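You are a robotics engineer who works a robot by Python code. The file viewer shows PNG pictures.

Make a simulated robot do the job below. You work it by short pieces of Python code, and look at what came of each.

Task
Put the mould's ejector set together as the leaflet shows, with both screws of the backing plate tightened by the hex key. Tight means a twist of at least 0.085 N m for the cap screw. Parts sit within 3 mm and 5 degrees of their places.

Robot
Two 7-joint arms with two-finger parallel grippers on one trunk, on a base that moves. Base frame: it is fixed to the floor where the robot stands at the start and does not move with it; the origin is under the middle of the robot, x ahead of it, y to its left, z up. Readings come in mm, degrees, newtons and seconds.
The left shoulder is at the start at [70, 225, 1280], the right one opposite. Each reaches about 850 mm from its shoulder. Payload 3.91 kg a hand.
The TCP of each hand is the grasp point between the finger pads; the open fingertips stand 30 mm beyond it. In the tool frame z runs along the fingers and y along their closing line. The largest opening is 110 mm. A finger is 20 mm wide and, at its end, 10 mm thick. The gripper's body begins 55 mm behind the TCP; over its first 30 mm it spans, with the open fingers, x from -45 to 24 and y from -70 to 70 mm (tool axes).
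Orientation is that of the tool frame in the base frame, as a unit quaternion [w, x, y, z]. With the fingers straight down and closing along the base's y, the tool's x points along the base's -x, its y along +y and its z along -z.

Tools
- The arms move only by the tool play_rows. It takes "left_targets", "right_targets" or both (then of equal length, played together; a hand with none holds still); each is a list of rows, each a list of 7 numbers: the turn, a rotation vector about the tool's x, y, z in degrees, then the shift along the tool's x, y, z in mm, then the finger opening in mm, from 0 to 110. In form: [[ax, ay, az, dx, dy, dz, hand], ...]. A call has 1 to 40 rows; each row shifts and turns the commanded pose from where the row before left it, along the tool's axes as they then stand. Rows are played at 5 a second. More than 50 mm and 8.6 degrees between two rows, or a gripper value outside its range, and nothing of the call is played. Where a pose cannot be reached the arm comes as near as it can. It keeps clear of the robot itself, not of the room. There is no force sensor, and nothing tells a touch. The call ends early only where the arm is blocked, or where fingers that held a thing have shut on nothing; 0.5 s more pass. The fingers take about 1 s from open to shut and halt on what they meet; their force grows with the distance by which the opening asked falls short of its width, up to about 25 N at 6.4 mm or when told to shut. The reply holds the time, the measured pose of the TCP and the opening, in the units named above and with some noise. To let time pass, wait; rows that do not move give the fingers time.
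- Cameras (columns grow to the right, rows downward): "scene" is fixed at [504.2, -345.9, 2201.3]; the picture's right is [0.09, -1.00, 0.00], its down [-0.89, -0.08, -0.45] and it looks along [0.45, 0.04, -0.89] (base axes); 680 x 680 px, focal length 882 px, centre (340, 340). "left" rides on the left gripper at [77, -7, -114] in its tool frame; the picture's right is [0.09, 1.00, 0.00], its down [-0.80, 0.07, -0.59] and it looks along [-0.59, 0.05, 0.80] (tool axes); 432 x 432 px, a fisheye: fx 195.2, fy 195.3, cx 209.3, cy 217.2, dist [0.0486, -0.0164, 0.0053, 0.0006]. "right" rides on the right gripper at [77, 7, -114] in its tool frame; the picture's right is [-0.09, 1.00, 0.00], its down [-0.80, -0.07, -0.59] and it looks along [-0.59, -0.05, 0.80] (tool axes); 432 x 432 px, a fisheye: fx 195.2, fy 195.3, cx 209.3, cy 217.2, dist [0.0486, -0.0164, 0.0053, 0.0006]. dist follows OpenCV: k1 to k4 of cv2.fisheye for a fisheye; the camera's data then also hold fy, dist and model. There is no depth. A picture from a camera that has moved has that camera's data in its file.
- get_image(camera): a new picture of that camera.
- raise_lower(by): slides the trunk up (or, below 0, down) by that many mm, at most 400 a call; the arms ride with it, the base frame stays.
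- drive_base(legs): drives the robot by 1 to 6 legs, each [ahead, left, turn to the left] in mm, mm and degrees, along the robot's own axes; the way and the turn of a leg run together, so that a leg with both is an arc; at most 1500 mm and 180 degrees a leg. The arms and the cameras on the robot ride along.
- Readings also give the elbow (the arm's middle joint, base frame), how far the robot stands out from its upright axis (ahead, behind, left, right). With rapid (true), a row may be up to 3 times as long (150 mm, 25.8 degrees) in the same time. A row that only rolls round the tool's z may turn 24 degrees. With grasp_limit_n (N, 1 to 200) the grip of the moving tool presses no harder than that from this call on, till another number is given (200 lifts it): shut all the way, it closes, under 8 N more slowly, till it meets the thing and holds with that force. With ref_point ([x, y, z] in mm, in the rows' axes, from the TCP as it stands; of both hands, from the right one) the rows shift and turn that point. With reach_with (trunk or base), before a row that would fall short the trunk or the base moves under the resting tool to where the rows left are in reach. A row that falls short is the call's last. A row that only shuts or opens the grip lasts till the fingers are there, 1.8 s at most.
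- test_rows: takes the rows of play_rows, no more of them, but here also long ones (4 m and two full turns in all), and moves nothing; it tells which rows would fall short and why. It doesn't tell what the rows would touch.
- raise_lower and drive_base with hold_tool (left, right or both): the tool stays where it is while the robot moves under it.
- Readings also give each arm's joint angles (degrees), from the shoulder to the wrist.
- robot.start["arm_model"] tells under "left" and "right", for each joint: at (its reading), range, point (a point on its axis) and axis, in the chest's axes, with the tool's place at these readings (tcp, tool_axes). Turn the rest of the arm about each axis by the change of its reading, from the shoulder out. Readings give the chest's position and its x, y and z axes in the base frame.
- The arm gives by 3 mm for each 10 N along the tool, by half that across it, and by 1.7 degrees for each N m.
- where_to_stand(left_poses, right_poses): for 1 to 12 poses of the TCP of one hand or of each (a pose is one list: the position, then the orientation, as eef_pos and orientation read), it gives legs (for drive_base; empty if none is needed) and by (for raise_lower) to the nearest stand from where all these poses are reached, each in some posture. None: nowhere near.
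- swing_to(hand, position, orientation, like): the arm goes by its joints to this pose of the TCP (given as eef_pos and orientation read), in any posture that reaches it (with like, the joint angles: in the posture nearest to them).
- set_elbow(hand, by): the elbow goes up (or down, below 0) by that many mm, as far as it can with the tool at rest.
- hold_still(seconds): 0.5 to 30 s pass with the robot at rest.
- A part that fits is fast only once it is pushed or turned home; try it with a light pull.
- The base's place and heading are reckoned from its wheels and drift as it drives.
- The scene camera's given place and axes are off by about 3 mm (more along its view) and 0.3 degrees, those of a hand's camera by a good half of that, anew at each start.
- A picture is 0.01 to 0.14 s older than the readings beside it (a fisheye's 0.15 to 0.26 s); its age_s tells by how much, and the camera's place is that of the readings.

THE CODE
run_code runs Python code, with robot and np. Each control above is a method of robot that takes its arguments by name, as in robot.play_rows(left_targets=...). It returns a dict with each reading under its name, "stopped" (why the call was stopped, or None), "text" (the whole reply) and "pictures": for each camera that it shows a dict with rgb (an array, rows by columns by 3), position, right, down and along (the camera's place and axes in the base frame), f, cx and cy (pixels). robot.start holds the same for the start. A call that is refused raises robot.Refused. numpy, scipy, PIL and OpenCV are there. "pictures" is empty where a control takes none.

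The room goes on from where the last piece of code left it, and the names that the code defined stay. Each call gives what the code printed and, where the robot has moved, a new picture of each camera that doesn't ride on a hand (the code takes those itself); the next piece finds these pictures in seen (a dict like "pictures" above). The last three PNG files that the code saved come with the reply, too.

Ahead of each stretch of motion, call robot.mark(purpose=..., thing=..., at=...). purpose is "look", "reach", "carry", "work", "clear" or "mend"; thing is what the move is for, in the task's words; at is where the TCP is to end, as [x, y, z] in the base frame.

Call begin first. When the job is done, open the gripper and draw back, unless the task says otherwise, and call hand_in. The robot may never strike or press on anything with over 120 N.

Request:
begin()

```text
The code runs in /workdir/runs/start0.
clock: 0.0
left_eef_pos: [437.5, 335.7, 1208.9]
left_orientation: [0.0, 0.0, 1.0, -0.001]
left_grip_width: 109.8
left_joint angles: [-15.7, 137.0, 24.4, 106.6, -75.9, 42.9, 129.2]
left_elbow: [148.4, 425.2, 1493.2]
right_eef_pos: [308.2, -408.6, 1172.6]
right_orientation: [0.0, 0.0, 1.0, 0.0]
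right_grip_width: 110.2
right_joint angles: [24.5, 124.1, -10.2, 127.1, -83.8, 35.0, 118.5]
right_elbow: [18.9, -475.6, 1437.8]
trunk travel left (down, up): [-775.0, 165.0]
robot x, y, heading: [0.0, -2.7, 0.2]
stands out: [490.0, 265.0, 504.0, 555.0]
chest position: [2.5, -0.4, 1280.5]
chest axes: [[1.0, 0.0, -0.0026], [0.0, 1.0, 0.0004], [0.0026, -0.0004, 1.0]]
at 0 s; pictures: scene
```

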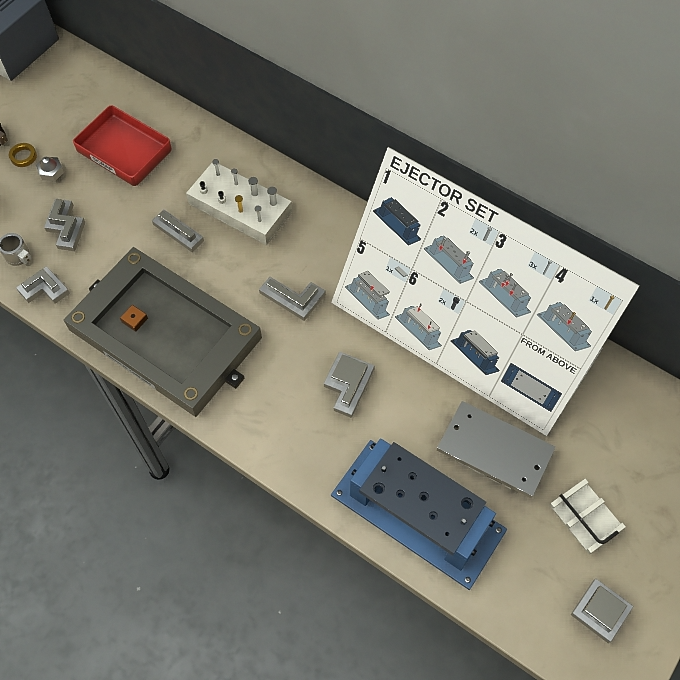

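```python
import numpy as np, cv2
from PIL import Image
S=robot.start
print(S.keys()); print(S['text'])
for k,v in S['pictures'].items(): print(k,{a:b for a,b in v.items() if a!='rgb'})
print(S['arm_model'])
sc=S['pictures']['scene']
def crop(img,x0,y0,x1,y1,s,name):
    c=img[y0:y1,x0:x1]
    Image.fromarray(c).resize((int(c.shape[1]*s),int(c.shape[0]*s)),Image.LANCZOS).save(name)
crop(sc['rgb'],320,135,650,445,4,'a.png')
crop(sc['rgb'],320,390,650,650,4,'b.png')
crop(sc['rgb'],150,135,330,275,6,'c.png')
```

```text
dict_keys(['stopped', 'text', 'clock', 'left_eef_pos', 'left_orientation', 'left_grip_width', 'left_joint angles', 'left_elbow', 'right_eef_pos', 'right_orientation', 'right_grip_width', 'right_joint angles', 'right_elbow', 'trunk travel left (down, up)', 'robot x, y, heading', 'stands out', 'chest position', 'chest axes', 'pictures', 'arm_model'])
clock: 0.0
left_eef_pos: [437.5, 335.7, 1208.9]
left_orientation: [0.0, 0.0, 1.0, -0.001]
left_grip_width: 109.8
left_joint angles: [-15.7, 137.0, 24.4, 106.6, -75.9, 42.9, 129.2]
left_elbow: [148.4, 425.2, 1493.2]
right_eef_pos: [308.2, -408.6, 1172.6]
right_orientation: [0.0, 0.0, 1.0, 0.0]
right_grip_width: 110.2
right_joint angles: [24.5, 124.1, -10.2, 127.1, -83.8, 35.0, 118.5]
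right_elbow: [18.9, -475.6, 1437.8]
trunk travel left (down, up): [-775.0, 165.0]
robot x, y, heading: [0.0, -2.7, 0.2]
stands out: [490.0, 265.0, 504.0, 555.0]
chest position: [2.5, -0.4, 1280.5]
chest axes: [[1.0, 0.0, -0.0026], [0.0, 1.0, 0.0004], [0.0026, -0.0004, 1.0]]
scene {'position': array([ 504.2, -345.9, 2201.3]), 'right': array([ 0.0945, -0.9955,  0.    ]), 'down': array([-0.8868, -0.0842, -0.4544]), 'along': array([ 0.4523,  0.0429, -0.8908]), 'f': 882.5, 'cx': 340.0, 'cy': 340.0, 'age_s': 0.063}
right {'position': array([ 231.4, -400.8, 1286.3]), 'right': array([8.860e-02, 9.961e-01, 2.000e-04]), 'down': array([ 0.8023, -0.0715,  0.5927]), 'along': array([ 0.5903, -0.0524, -0.8055]), 'f': 195.2, 'cx': 209.3, 'cy': 217.2, 'fy': 195.3, 'dist': array([ 0.0486, -0.0164,  0.0053,  0.0006]), 'model': 'fisheye', 'age_s': 0.207}
left {'position': array([ 358.9,  329.2, 1324.2]), 'right': array([-8.700e-02,  9.962e-01,  4.000e-04]), 'down': array([0.8018, 0.0698, 0.5935]), 'along': array([ 0.5912,  0.0519, -0.8048]), 'f': 195.2, 'cx': 209.3, 'cy': 217.2, 'fy': 195.3, 'dist': array([ 0.0486, -0.0164,  0.0053,  0.0006]), 'model': 'fisheye', 'age_s': 0.234}
{'left': {'at': [-15.71, 136.96, 24.42, 106.62, -75.87, 42.87, 129.22], 'range': [[-66.0, 170.0], [-23.0, 147.0], [-147.0, 147.0], [2.0, 144.0], [-84.0, 84.0], [-115.0, 115.0], [-172.0, 172.0]], 'point': [[66.7, 155.5, 0.3], [66.7, 225.5, 0.3], [84.3, 286.9, 63.6], [144.6, 424.2, 212.0], [398.0, 297.4, 175.8], [430.6, 336.9, 121.0], [430.8, 336.9, 66.0]], 'axis': [[0.0, -1.0, 0.0004], [0.9633, -0.0001, -0.2683], [-0.1961, -0.6827, -0.7039], [0.2315, 0.6653, -0.7098], [-0.4604, -0.5678, -0.6824], [-0.7745, 0.6325, -0.0037], [-0.0046, 0.0001, 1.0]], 'slides': [False, False, False, False, False, False, False], 'tcp': [431.4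, 336.9, -69.0], 'tool_axes': [[-1.0, 0.0002, -0.0046], [0.0002, 1.0, -0.0001], [0.0046, -0.0001, -1.0]]}, 'right': {'at': [24.55, 124.11, -10.21, 127.08, -83.75, 34.95, 118.5], 'range': [[-66.0, 170.0], [-23.0, 147.0], [-147.0, 147.0], [2.0, 144.0], [-84.0, 84.0], [-115.0, 115.0], [-172.0, 172.0]], 'point': [[66.7, -154.5, 0.4], [66.7, -224.5, 0.4], [45.6, -299.0, 46.3], [15.5, -474.8, 158.9], [280.8, -369.6, 146.0], [301.5, -407.3, 84.6], [301.7, -407.3, 29.6]], 'axis': [[0.0, -1.0, 0.0004], [-0.9085, -0.0002, -0.4178], [-0.2343, -0.8278, 0.5098], [-0.1794, 0.5522, 0.8142], [0.3892, -0.7203, 0.5743], [0.8787, 0.4774, 0.0034], [0.0037, 0.0002, -1.0]], 'slides': [False, False, False, False, False, False, False], 'tcp': [302.2, -407.3, -105.4], 'tool_axes': [[-1.0, -0.0004, -0.0037], [-0.0004, 1.0, 0.0002], [0.0037, 0.0002, -1.0]]}}
at 0 s; pictures: a.png, b.png, c.png
```

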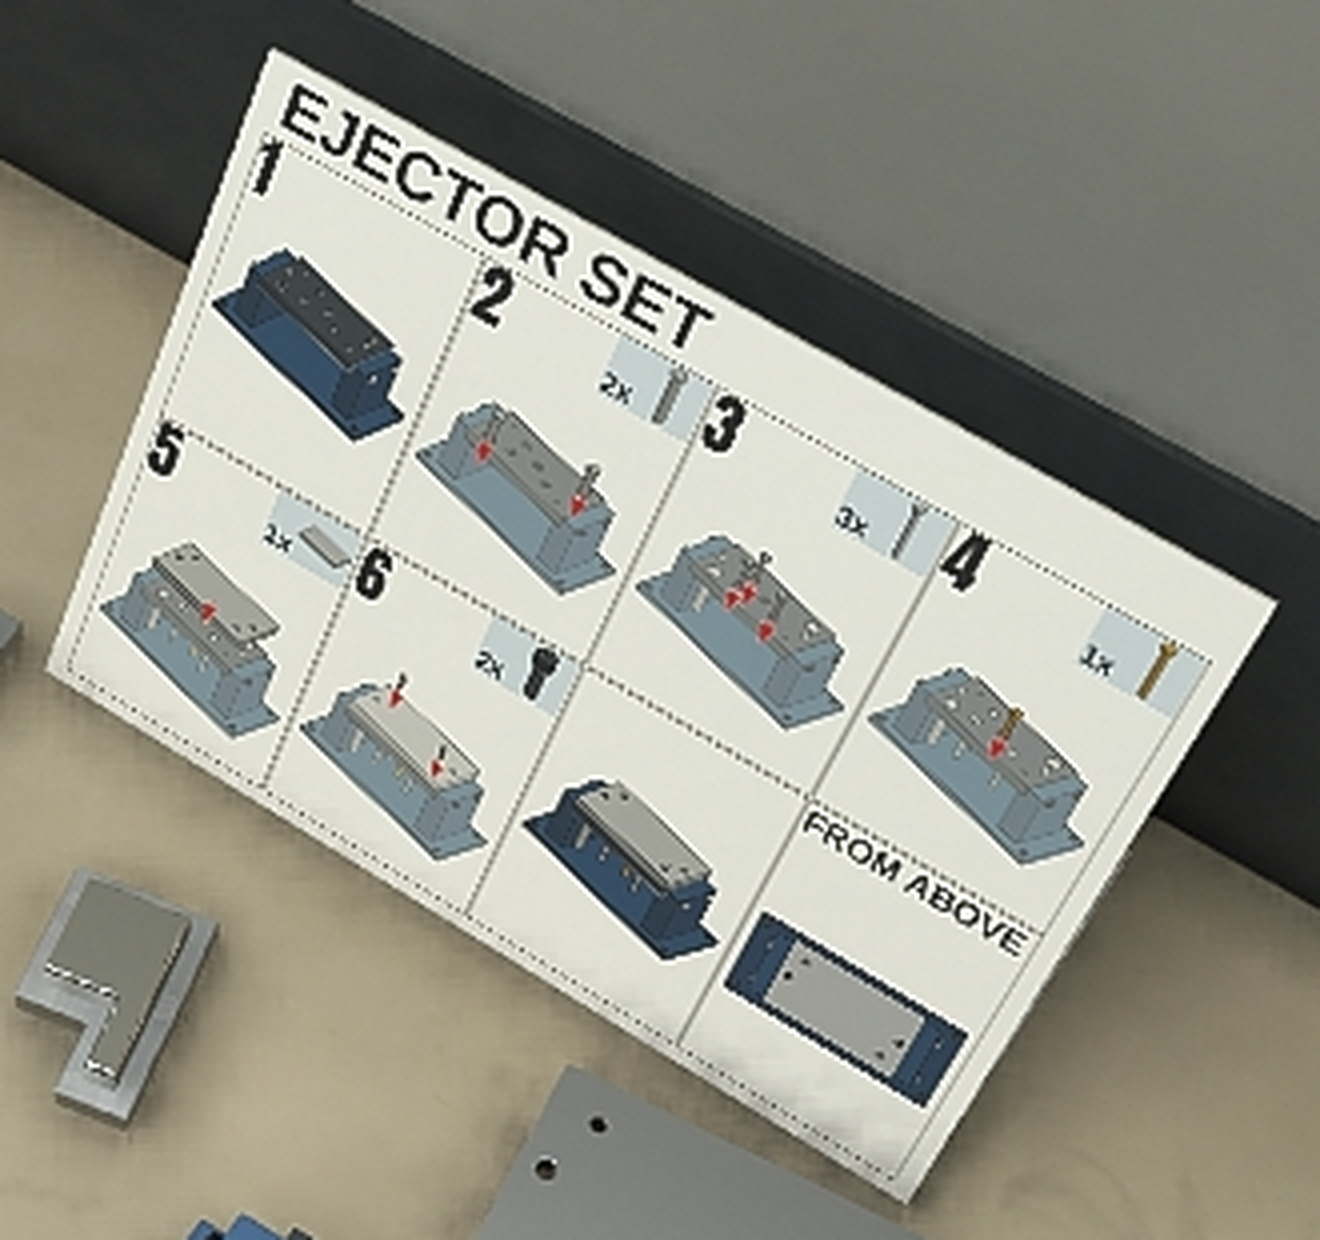

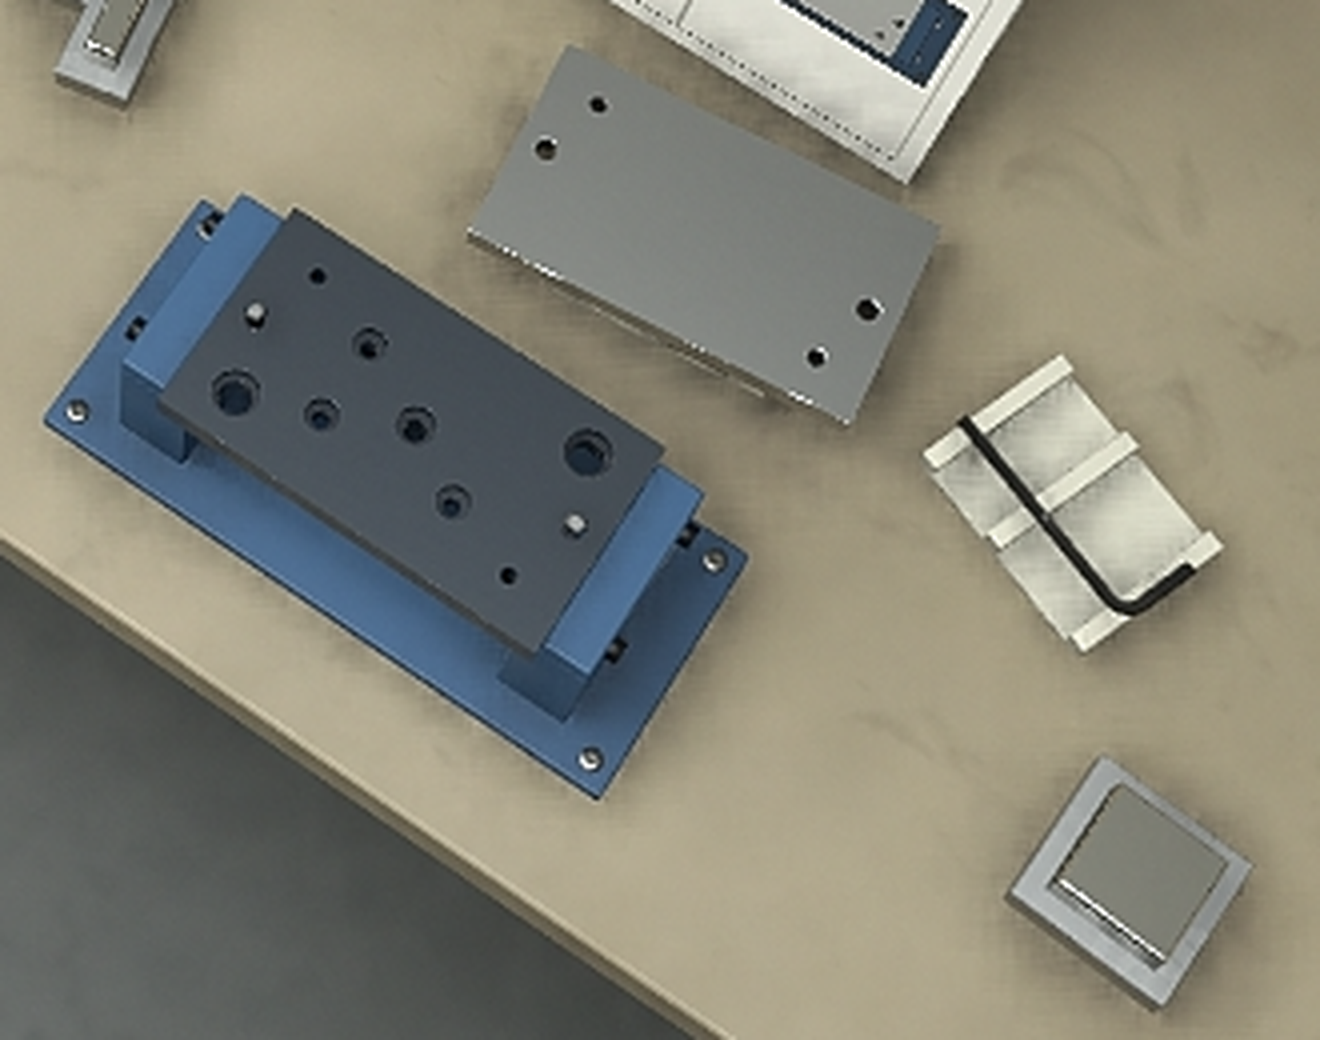

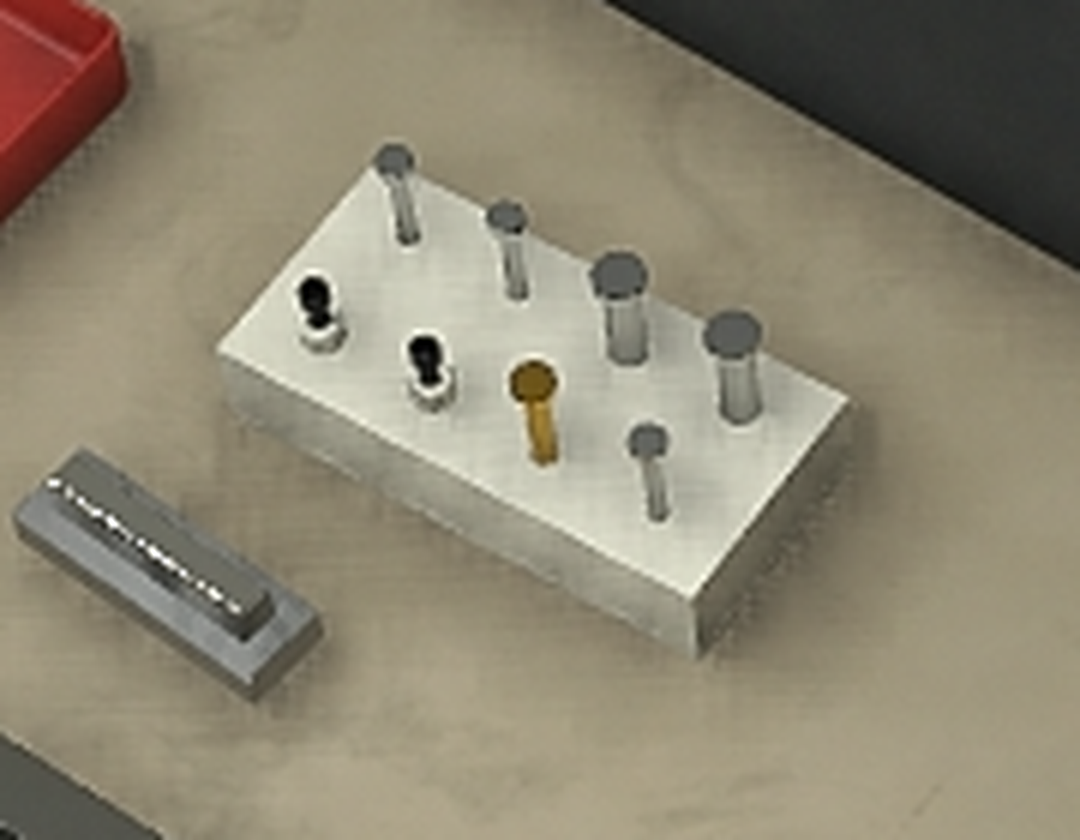

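```python
for h in ['left','right']:
    crop(S['pictures'][h]['rgb'],0,0,432,432,2.5,h+'.png')
r=robot.get_image(camera='scene'); print(r.keys(), r['text'])
```

```text
dict_keys(['stopped', 'text', 'taken', 'pictures']) taken
at 0 s; pictures: left.png, right.png
```

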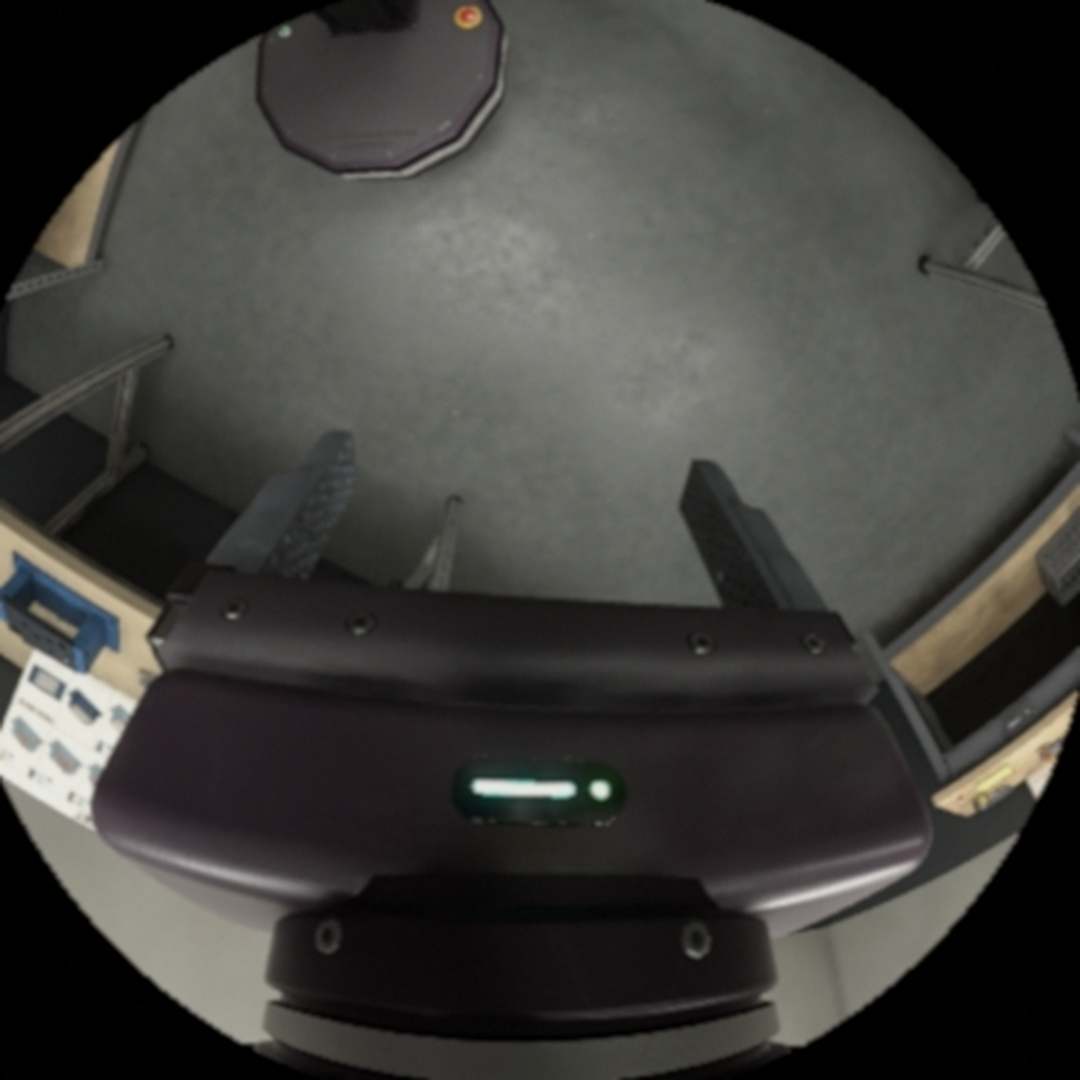

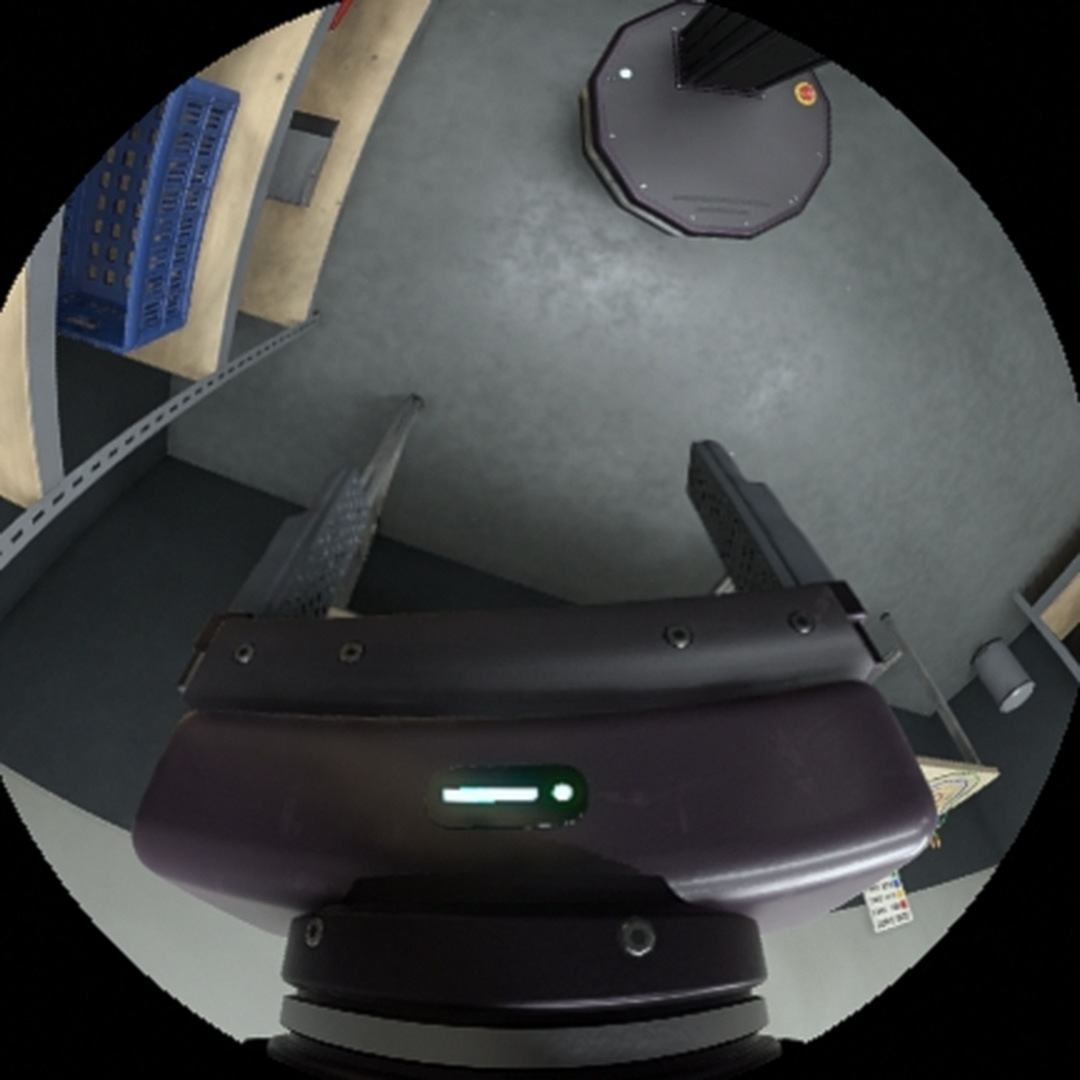

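```python
from scipy.spatial.transform import Rotation as Rot
from scipy.optimize import least_squares
np.set_printoptions(precision=2,suppress=True,linewidth=160)
def Rcam(c): return np.array([c['right'],c['down'],c['along']],float)
def ray(c,u,v):
    if c.get('model')=='fisheye':
        x=(u-c['cx'])/c['f']; y=(v-c['cy'])/c['fy']; td=np.hypot(x,y); k=c['dist']; t=td
        for _ in range(20):
            t-= (t*(1+k[0]*t**2+k[1]*t**4+k[2]*t**6+k[3]*t**8)-td)/(1+3*k[0]*t**2+5*k[1]*t**4+7*k[2]*t**6+9*k[3]*t**8)
        d=np.array([x/max(td,1e-9)*np.sin(t),y/max(td,1e-9)*np.sin(t),np.cos(t)])
    else:
        d=np.array([(u-c['cx'])/c['f'],(v-c['cy'])/c['f'],1.])
    d=Rcam(c).T@d
    return d/np.linalg.norm(d)
def proj(c,P):
    P=np.asarray(P,float); q=(P-c['position'])@Rcam(c).T
    if c.get('model')=='fisheye':
        r=np.hypot(q[...,0],q[...,1]); t=np.arctan2(r,q[...,2]); k=c['dist']
        td=t*(1+k[0]*t**2+k[1]*t**4+k[2]*t**6+k[3]*t**8); r=np.maximum(r,1e-9)
        return np.stack([c['cx']+c['f']*td*q[...,0]/r,c['cy']+c['fy']*td*q[...,1]/r],-1)
    return np.stack([c['cx']+c['f']*q[...,0]/q[...,2],c['cy']+c['f']*q[...,1]/q[...,2]],-1)
def onz(c,u,v,z):
    d=ray(c,u,v); return c['position']+d*(z-c['position'][2])/d[2]
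def tri(obs):
    A=np.zeros((3,3));b=np.zeros(3)
    for c,u,v in obs:
        d=ray(c,u,v);M=np.eye(3)-np.outer(d,d);A+=M;b+=M@c['position']
    P=np.linalg.solve(A,b)
    return P,[np.round(proj(c,P)-[u,v],1) for c,u,v in obs]
def snap(cam,n=6):
    ps=[robot.get_image(camera=cam)['pictures'][cam] for _ in range(n)]
    c=dict(ps[-1]); c['img']=np.mean([p['rgb'].astype(np.float32) for p in ps],0); c['rgb']=np.clip(c['img']+.5,0,255).astype(np.uint8)
    for k in ['position','right','down','along']: c[k]=np.mean([p[k] for p in ps],0)
    c['sd']=np.std([p['position'] for p in ps],0); c['noise']=np.std([p['rgb'].astype(np.float32) for p in ps],0).mean()
    return c
from PIL import ImageDraw
def view(c,x0,y0,x1,y1,s,name,pts=None,grid=10,gamma=1.0,lines=None):
    img=c['img'] if 'img' in c else c['rgb'].astype(np.float32)
    a=np.clip(255*(img[y0:y1,x0:x1]/255)**gamma,0,255).astype(np.uint8)
    im=Image.fromarray(a).resize((int(a.shape[1]*s),int(a.shape[0]*s)),Image.BICUBIC); d=ImageDraw.Draw(im)
    T=lambda u,v:((u-x0+.5)*s,(v-y0+.5)*s)
    if grid:
        for u in range(-(-x0//grid)*grid,x1,grid):
            X=T(u,0)[0]; d.line([X,0,X,7],fill=(255,255,0)); d.text((X+2,7),str(u),fill=(255,255,0))
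        for v in range(-(-y0//grid)*grid,y1,grid):
            Y=T(0,v)[1]; d.line([0,Y,7,Y],fill=(255,255,0)); d.text((9,Y-5),str(v),fill=(255,255,0))
    if pts is not None:
        for u,v in pts:
            X,Y=T(u,v); d.line([X-4,Y,X+4,Y],fill=(255,0,0)); d.line([X,Y-4,X,Y+4],fill=(255,0,0))
    if lines is not None:
        for L in lines: d.line([T(*p) for p in L],fill=(0,255,0))
    im.save(name)
sc0=snap('scene',16); L0=snap('left',8); R0=snap('right',8)
print(sc0['noise'],L0['noise'],R0['noise'],L0['sd'],R0['sd'])
view(L0,0,190,90,340,8,'a.png')
view(sc0,320,390,520,600,6,'b.png')
```

```text
0.74239546 2.5859742 2.2673776 [0. 0. 0.] [0. 0. 0.]
at 0 s; pictures: a.png, b.png
```

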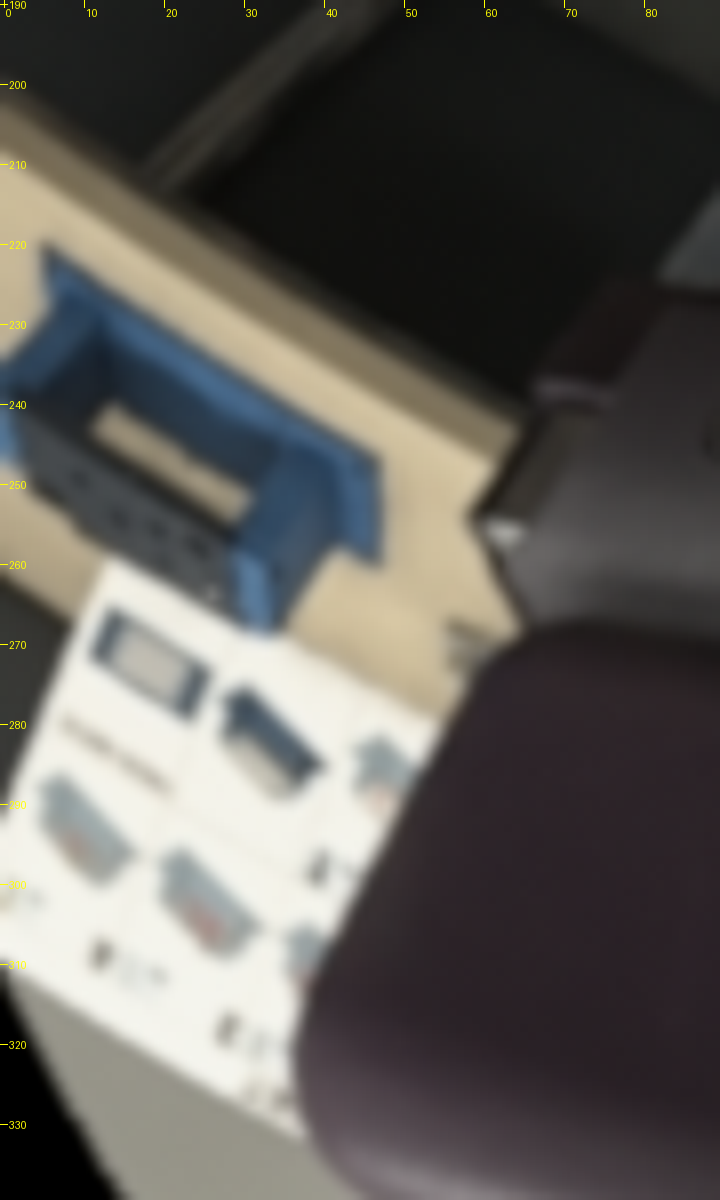

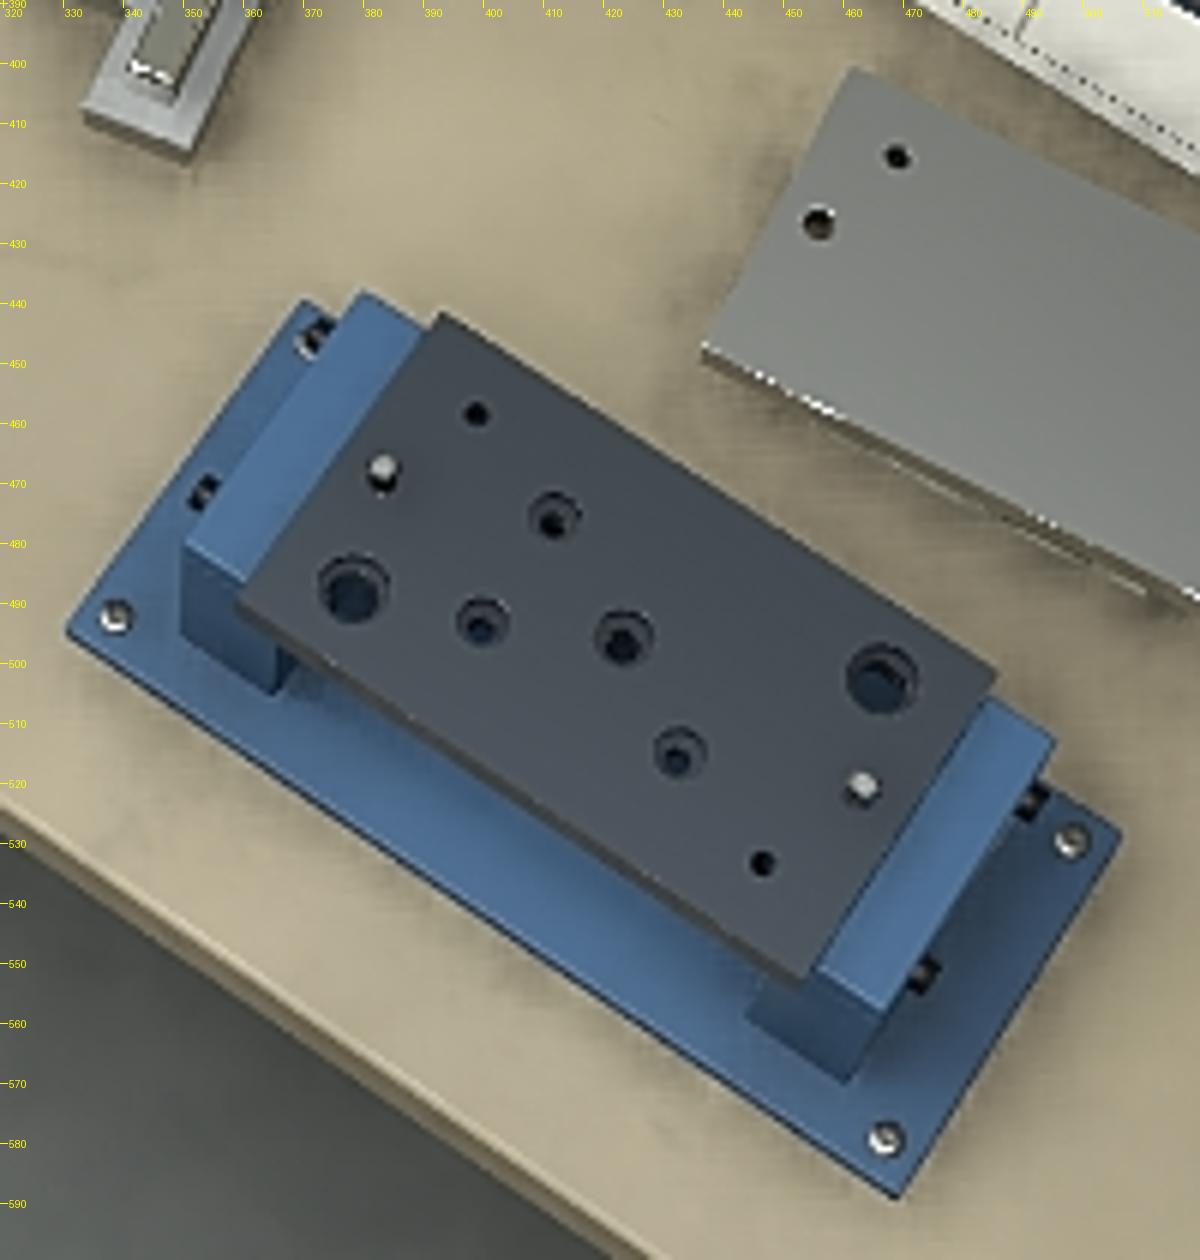

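```python
print(tri([(sc0,330.3,494.5),(L0,47,246.5)]))
print(tri([(sc0,468.8,589),(L0,4.5,219.5)]))
print(tri([(sc0,370,439.3),(L0,47.5,260.5)]))
print(tri([(sc0,546.5,435.5),(L0,13.5,258.5)]))
print('leg',onz(sc0,160,474,0), onz(L0,182,199,0), onz(L0,67,136.5,0), onz(R0,166,160,0))
```

```text
(array([ 897.99, -297.1 ,  886.31]), [array([2.3, 5. ]), array([1. , 1.6])])
(array([ 775.12, -511.13,  888.22]), [array([1.7, 5.3]), array([0.9, 1.5])])
(array([ 993.93, -350.25,  887.72]), [array([2.1, 4.1]), array([0.8, 1.3])])
(array([1021.88, -622.51,  904.91]), [array([1.3, 2.7]), array([0.5, 0.7])])
leg [1188.52  188.86    0.  ] [1171.53  182.85    0.  ] [ 656.91 -745.8     0.  ] [ 655.77 -740.6     0.  ]
at 0 s; pictures: none, as the robot has not moved
```

```python
zb=882
e0=onz(sc0,0,303,zb);e1=onz(sc0,540,678,zb);print(e0,e1,np.degrees(np.arctan2(*(e0-e1)[[1,0]])))
for n,(u,v,z) in dict(rackFL=(186,192.5,zb+45),rackFR=(265.5,234,zb+45),rackBR=(291.5,201,zb+45),rackBL=(213,162,zb+45),rackFRb=(266,244.5,zb),
   plate=(495,448,zb+25),key=(585,523,zb+20),ret=(423,497,zb+90),leafBL=(332,302,zb),leafBR=(546.5,435.5,zb),wall=(60,28,zb),wall2=(680,375,zb),rightend=(668,678,zb)).items():
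    print(n,onz(sc0,u,v,z))
src=np.float32([[387.5,147],[639,285.5],[546.5,435.5],[331.5,302]]);dst=np.float32([[0,0],[1600,0],[1600,1060],[0,1060]])
H=cv2.getPerspectiveTransform(src,dst)
Image.fromarray(np.clip(cv2.warpPerspective(sc0['img'],H,(1600,1060),flags=cv2.INTER_LANCZOS4),0,255).astype(np.uint8)).save('a.png')
view(sc0,175,145,305,255,9,'b.png')
view(sc0,430,390,640,565,6,'c.png')
```

```text
[1189.88  304.81  882.  ] [ 670.31 -612.23  882.  ] 60.465157356344605
rackFL [1417.53   14.87  927.  ]
rackFR [1343.61 -137.05  927.  ]
rackBR [1416.93 -173.44  927.  ]
rackBL [1488.96  -21.97  927.  ]
rackFRb [1351.22 -133.52  882.  ]
plate [ 997.04 -540.44  907.  ]
key [ 892.85 -676.89  902.  ]
ret [ 888.08 -429.03  972.  ]
leafBL [1245.64 -261.78  882.  ]
leafBR [1035.37 -625.42  882.  ]
wall [1833.77  356.11  882.  ]
wall2 [1162.58 -845.23  882.  ]
rightend [ 687.29 -791.12  882.  ]
at 0 s; pictures: a.png, b.png, c.png
```

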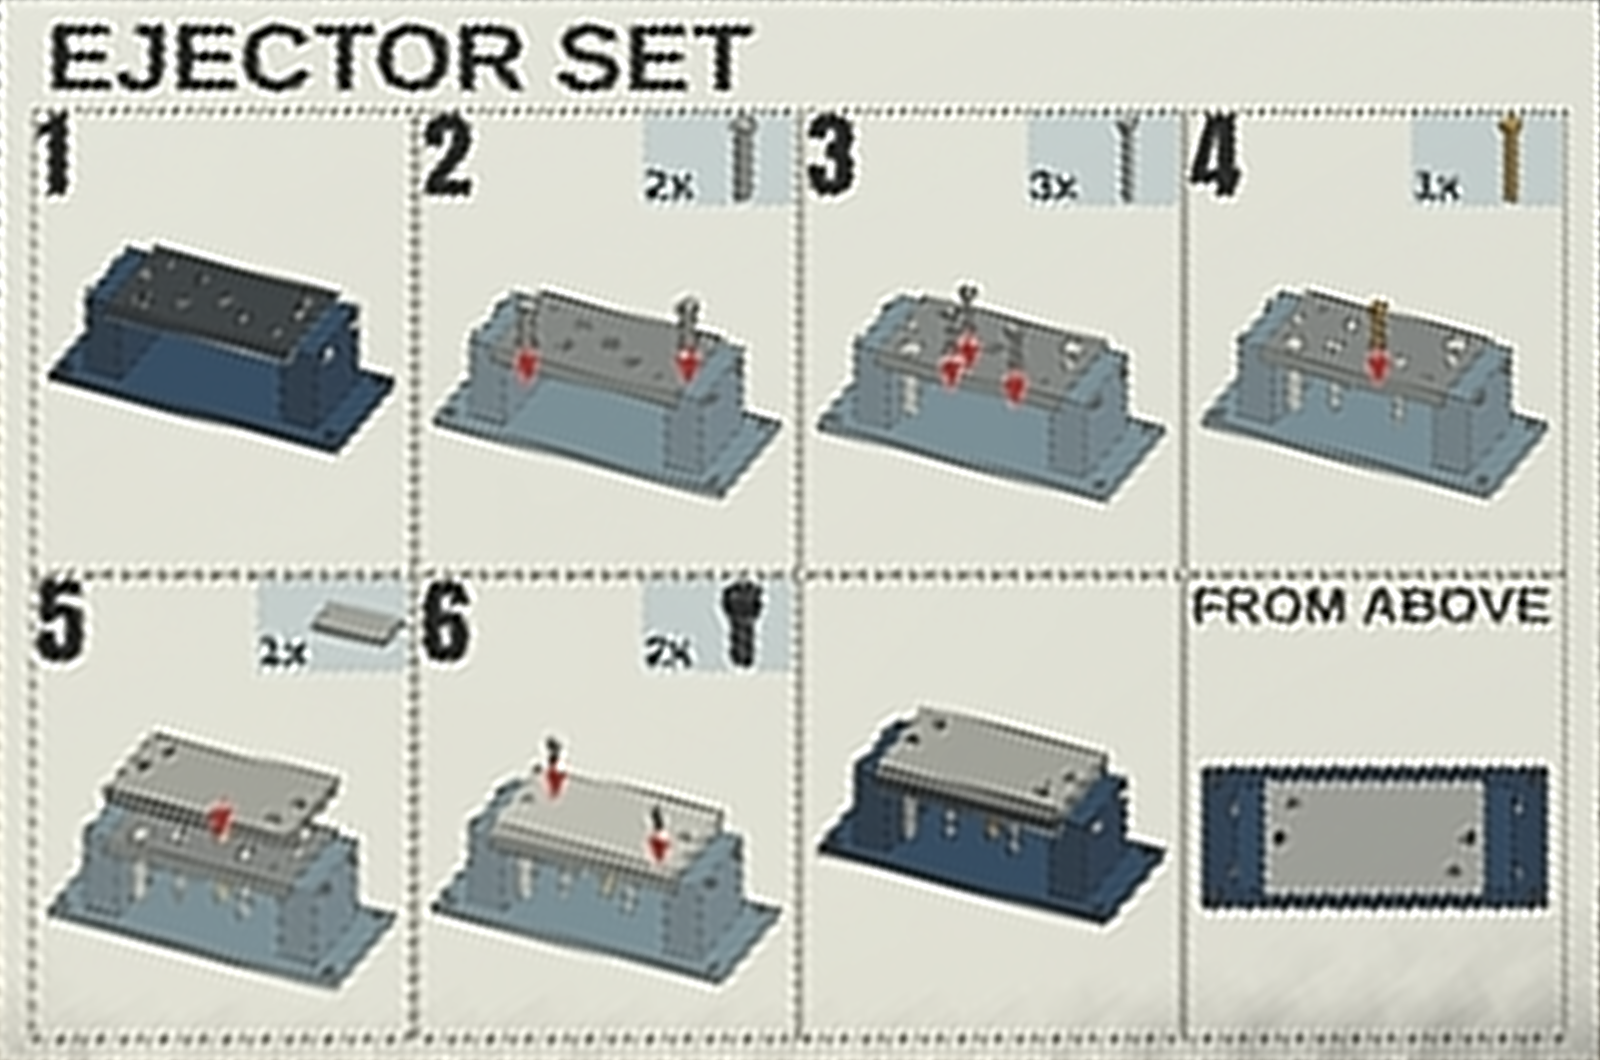

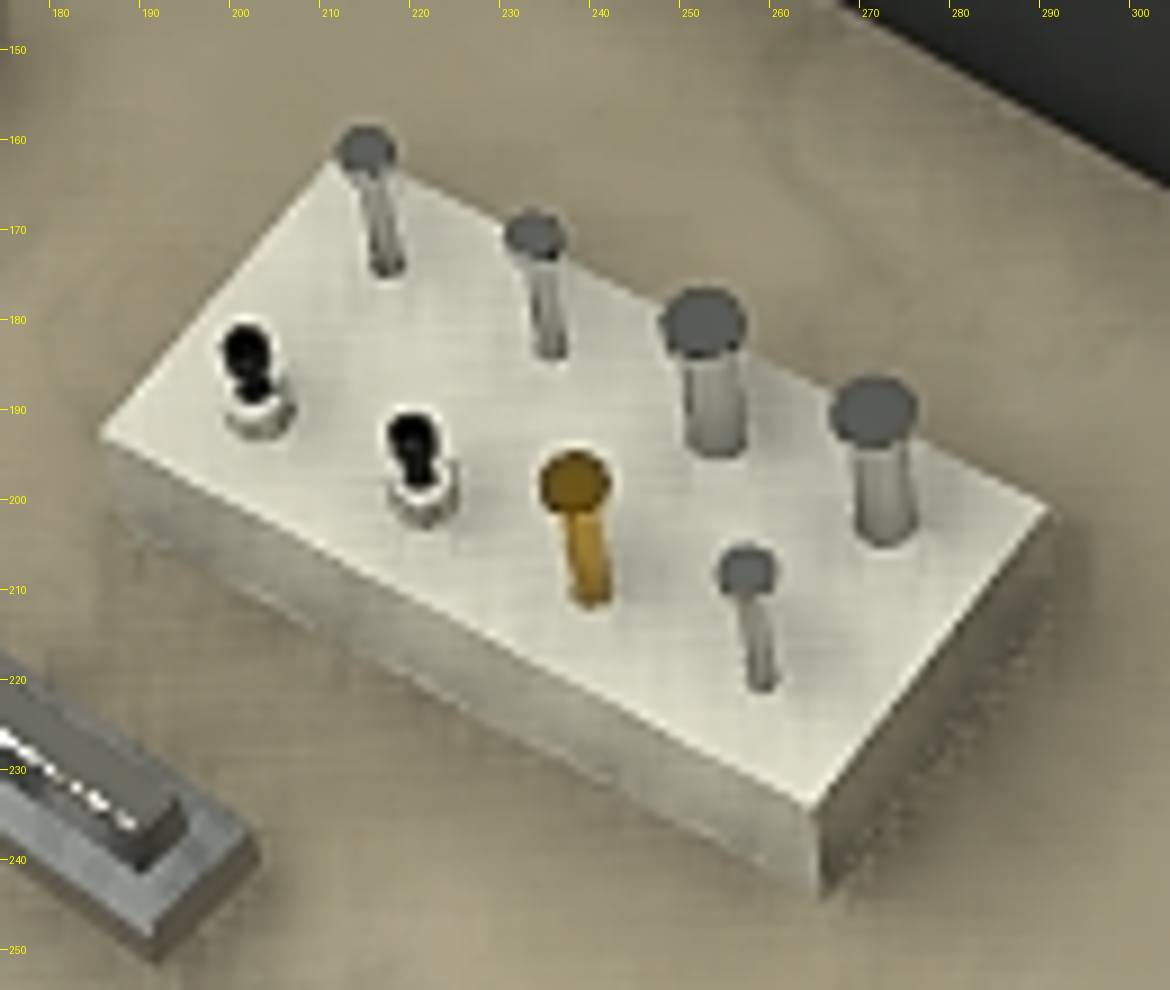

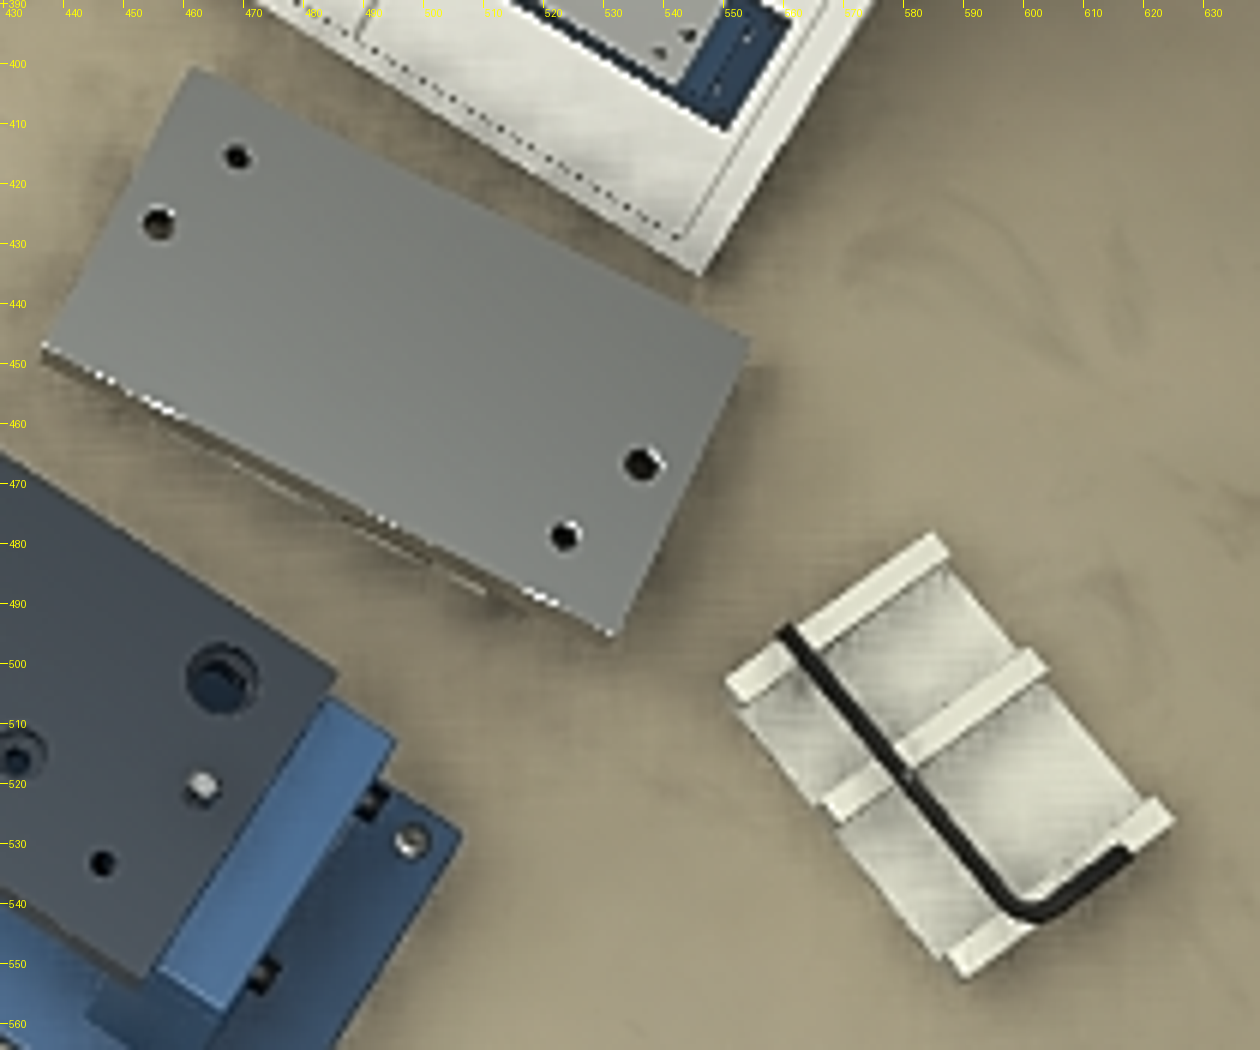

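```python
AM=S['arm_model']
def fk(h,q,allp=False):
    m=AM[h]; R=np.eye(3); t=np.zeros(3); pts=[]; ax=[]
    for i in range(7):
        p=np.array(m['point'][i]); a=np.array(m['axis'][i]); a=a/np.linalg.norm(a)
        pts.append(R@p+t); ax.append(R@a)
        Ri=Rot.from_rotvec(a*np.radians(q[i]-m['at'][i])).as_matrix()
        t=R@(p-Ri@p)+t; R=R@Ri
    P=R@np.array(m['tcp'])+t; Rt=R@np.array(m['tool_axes']).T
    return (P,Rt,np.array(pts),np.array(ax)) if allp else (P,Rt)
def ik(h,P,Rt,q0=None,w=0.002):
    m=AM[h]; rg=np.array(m['range']); q0=np.array(m['at'] if q0 is None else q0,float)
    def f(q):
        p,R=fk(h,q); return np.r_[p-P,200*Rot.from_matrix(R@Rt.T).as_rotvec(),w*(q-q0),0.02*np.maximum(0,10-np.minimum(q-rg[:,0],rg[:,1]-q))]
    s=least_squares(f,np.clip(q0,rg[:,0]+.1,rg[:,1]-.1),bounds=(rg[:,0],rg[:,1]),max_nfev=60)
    return s.x,np.linalg.norm(s.fun[:6])
def Rz(d): return Rot.from_euler('z',d,degrees=True).as_matrix()
def Ry(d): return Rot.from_euler('y',d,degrees=True).as_matrix()
def Rx(d): return Rot.from_euler('x',d,degrees=True).as_matrix()
RD=np.diag([-1.,1,-1])
def down(yaw): return Rz(yaw)@RD
HB=-29.5
def B(a,l,z): return Rz(HB)@np.array([a,l,z],float)
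def toB(P): return np.asarray(P)@Rz(HB)
print('shelf leg',toB(onz(R0,127,127,0)),'legs',toB([656,-743,0]),toB([1180,185,0]))
# leaflet top corners: on the vertical plane through the side edge
for (u,v,l) in [(387.5,147,386),(639,285.5,-34)]:
    d=toB(ray(sc0,u,v));o=toB(sc0['position']);print('leaf top',o+d*(l-o[1])/d[1])
for z in (250,300): print('column',[onz(R0,u,v,z) for u,v in [(271,35),(305,38),(285,95)]])
for (ca,cl,hd,cz) in [(660,260,-15,1280),(670,270,-15,1280),(650,290,-20,1280)]:
    C=B(ca,cl,cz);Rc=Rz(HB+hd);print(ca,cl,hd)
    for n,h,P,R in [('farpin','left',B(1292,690,990),down(HB)),('farpinHi','left',B(1292,690,1070),down(HB)),('retR','left',B(965,5,1010),down(HB)),('retR-60','left',B(965,5,1010),down(HB-60)),('retL','left',B(960,125,1010),down(HB)),
        ('plate','right',B(1134,22,930),down(HB+95)),('plate-','right',B(1134,22,930),down(HB-85)),('ret','right',B(984,65,1000),down(HB+90)),('key','right',B(1100,-149,925),down(HB+73)),('ho','right',B(950,150,1100),down(HB+60)@Ry(-90))]:
        q,e=ik(h,Rc.T@(P-C),Rc.T@R);print('  ',n,q.round(0),round(e,2))
```

```text
shelf leg [ 806.77 -653.23    0.  ] legs [ 936.82 -323.64    0.  ] [935.92 742.08   0.  ]
leaf top [1363.66  386.   1140.84]
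leaf top [1443.54  -34.   1024.3 ]
column [array([-52.43, -81.25, 250.  ]), array([-56.76,  97.57, 250.  ]), array([258.38, -17.31, 250.  ])]
column [array([-38.74, -96.67, 300.  ]), array([-42.86,  73.53, 300.  ]), array([257.08, -35.81, 300.  ])]
660 260 -15
   farpin [-57. 133.   7.  64. -42.  43. 124.] 0.0
   farpinHi [-48. 134.   7.  63. -56.  46. 115.] 0.0
   retR [-66. 147.  59. 126. -30.   3. 172.] 202.85
   retR-60 [-66. 147.  65. 128. -37.   5. 141.] 180.67
   retL [-66. 147.  59. 125. -43.   9. 172.] 138.08
   plate [-66. 147.  44. 104. -41.  10.  49.] 67.47
   plate- [  20.   -9.   -7.   90.  -17. -112.   95.] 0.0
   ret [-66. 147.  61. 125. -65.   8.  74.] 6.29
   key [-66. 147.  31.  89. -43.  20.  56.] 7.29
   ho [-14.  70. -26. 141.  -8.  19.  44.] 0.0
670 270 -15
   farpin [-56. 129.  13.  67. -50.  37. 120.] 0.0
   farpinHi [-45. 132.   8.  67. -58.  43. 115.] 0.0
   retR [-66. 147.  59. 127. -28.   2. 172.] 211.39
   retR-60 [-66. 147.  66. 129. -36.   5. 142.] 189.22
   retL [-66. 147.  59. 127. -40.   8. 172.] 145.84
   plate [-66. 147.  43. 104. -42.  10.  49.] 58.85
   plate- [  18.   -8.   -6.   93.  -15. -112.   93.] 0.0
   ret [-65. 147.  59. 126. -65.   8.  74.] 0.0
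   key [-66. 147.  30.  88. -44.  21.  55.] 0.72
   ho [-13.  79. -31. 142.   1.  21.  45.] 0.0
650 290 -20
   farpin [-53. 125.  10.  66. -52.  37. 120.] 0.0
   farpinHi [-41. 128.   5.  67. -60.  42. 115.] 0.0
   retR [-66. 147.  59. 122. -31.   4. 172.] 204.54
   retR-60 [-66. 147.  65. 125. -37.   6. 144.] 178.34
   retL [-66. 147.  59. 122. -44.  12. 172.] 142.84
   plate [-66. 147.  45. 103. -39.  10.  44.] 88.29
   plate- [ 54.  14. -46.  57. -84. -44. 172.] 65.58
   ret [-66. 147.  60. 121. -63.   9.  65.] 14.2
   key [-66. 147.  32.  87. -40.  20.  52.] 34.74
   ho [ -4.  65. -28. 135. -17.  23.  46.] 0.0
at 0 s; pictures: none, as the robot has not moved
```

```python
import time
def rotm(a,t):
    K=np.array([[0,-a[2],a[1]],[a[2],0,-a[0]],[-a[1],a[0],0]]);return np.eye(3)+np.sin(t)*K+(1-np.cos(t))*K@K
AMn={h:dict(p=np.array(AM[h]['point']),a=np.array(AM[h]['axis'])/np.linalg.norm(AM[h]['axis'],axis=1)[:,None],at=np.array(AM[h]['at']),rg=np.array(AM[h]['range']),tcp=np.array(AM[h]['tcp']),T=np.array(AM[h]['tool_axes']).T) for h in AM}
def fk(h,q,allp=False):
    m=AMn[h]; R=np.eye(3); t=np.zeros(3); pts=[]; ax=[]
    for i in range(7):
        p=m['p'][i]; a=m['a'][i]; pts.append(R@p+t); ax.append(R@a)
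        Ri=rotm(a,np.radians(q[i]-m['at'][i])); t=R@(p-Ri@p)+t; R=R@Ri
    P=R@m['tcp']+t; Rt=R@m['T']
    return (P,Rt,np.array(pts),np.array(ax)) if allp else (P,Rt)
def ik(h,P,Rt,q0,it=60,mar=20):
    rg=AMn[h]['rg']; q=np.array(q0,float)
    for k in range(it):
        p,R,pts,ax=fk(h,q,True); e=np.r_[P-p,200*Rot.from_matrix(Rt@R.T).as_rotvec()]
        J=np.vstack([np.cross(ax,p-pts).T,200*ax.T]); Ji=J.T@np.linalg.inv(J@J.T+100*np.eye(6))
        g=np.maximum(0,rg[:,0]+mar-q)-np.maximum(0,q-rg[:,1]+mar)
        dq=np.degrees(Ji@e)+((np.eye(7)-Ji@J)@g*0.5 if k<it-6 else 0); dq*=min(1,20/max(abs(dq).max(),1e-9)); q=np.clip(q+dq,rg[:,0],rg[:,1])
    return q,np.linalg.norm(e),np.minimum(q-rg[:,0],rg[:,1]-q).min()
rng=np.random.default_rng(0)
def ikall(h,P,R,n=25):
    out=[];rg=AMn[h]['rg']
    for i in range(n):
        q,e,m=ik(h,P,R,rng.uniform(rg[:,0],rg[:,1]) if i else AMn[h]['at'])
        if e<1 and all(abs(q-o[0]).max()>40 for o in out): out.append((q,m))
    return out
t=time.time()
for (ca,cl,hd,cz) in [(660,260,-15,1280)]:
    C=B(ca,cl,cz);Rc=Rz(HB+hd);print(ca,cl,hd)
    for n,h,P,R in [('farpin','left',B(1292,690,990),down(HB)),('retR','left',B(965,5,1010),down(HB-30)),('retL','left',B(960,125,1010),down(HB-30)),
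        ('plate','right',B(1134,22,930),down(HB+95)),('ret','right',B(984,65,1000),down(HB+90)),('key','right',B(1100,-149,925),down(HB+73)),('ho','right',B(950,150,1100),down(HB+60)@Ry(-90))]:
        for q,m in ikall(h,Rc.T@(P-C),Rc.T@R): print('  ',n,q.round(0),round(m), fk(h,q,True)[2][3].round())
print(time.time()-t)
def quat(R): 
    q=Rot.from_matrix(R).as_quat(); return [float(q[3]),float(q[0]),float(q[1]),float(q[2])]
def pose(P,R): return [float(x) for x in P]+quat(R)
print(robot.where_to_stand(left_poses=[pose(B(1292,690,990),down(HB)),pose(B(1292,690,1070),down(HB)),pose(B(965,5,1010),down(HB-30))],right_poses=[pose(B(1134,22,930),down(HB+95)),pose(B(984,65,1000),down(HB+90)),pose(B(1100,-149,925),down(HB+73))])['text'])
```

```text
660 260 -15
   farpin [-57. 133.   6.  64. -41.  43. 125.] 9 [250. 443.  97.]
   farpin [ 104.   20.  122.   56.   66.   31. -154.] 18 [337. 346.  55.]
   farpin [  38.   23.   41.   67.  -28. -112.   -3.] 3 [ 247.  353. -203.]
   farpin [  96.   60. -110.   47.  -81.   12.   93.] 3 [233. 475.  11.]
   retR [ 102.  -18. -103.   79.  -76.   14.  172.] 0 [341. 114.  53.]
   retL [ 137.  -11. -128.  115.  -30.   25. -161.] 11 [275. 151. 203.]
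   plate [  20.   -6.  -12.   91.   -3. -111.  -93.] 4 [ 187. -189. -273.]
   plate [  98.   20. -120.   83.  -64.   11.   43.] 20 [ 353. -311.   32.]
   plate [  25.    3.  -28.   88.   37. -114. -119.] 1 [ 210. -230. -264.]
   ret [ 122.   26. -128.  125.  -56.   11.   77.] 19 [ 307. -343.  137.]
   key [ 101.   40. -127.   83.  -62.   12.   45.] 20 [ 304. -406.   37.]
   key [  20.    6.    0.   90.   16. -111. -106.] 4 [ 190. -257. -272.]
   key [106. -22. 135.  85.  52.  18. 119.] 1 [ 343. -124.   66.]
   ho [  78.   78. -127.  141.   19.   18.   50.] 3 [ 140. -515.  -27.]
   ho [ -2.  76. -40. 141.  -0.  19.  45.] 3 [  79. -512.  -86.]
   ho [-25.  20.   7. 139. -65.  11.  31.] 5 [ -32. -331. -263.]
2.891663074493408
legs: [[750.0, -75.0, 0.0], [0.0, 0.0, -60.0]]
by: -100.0
at 0 s; pictures: scene
```

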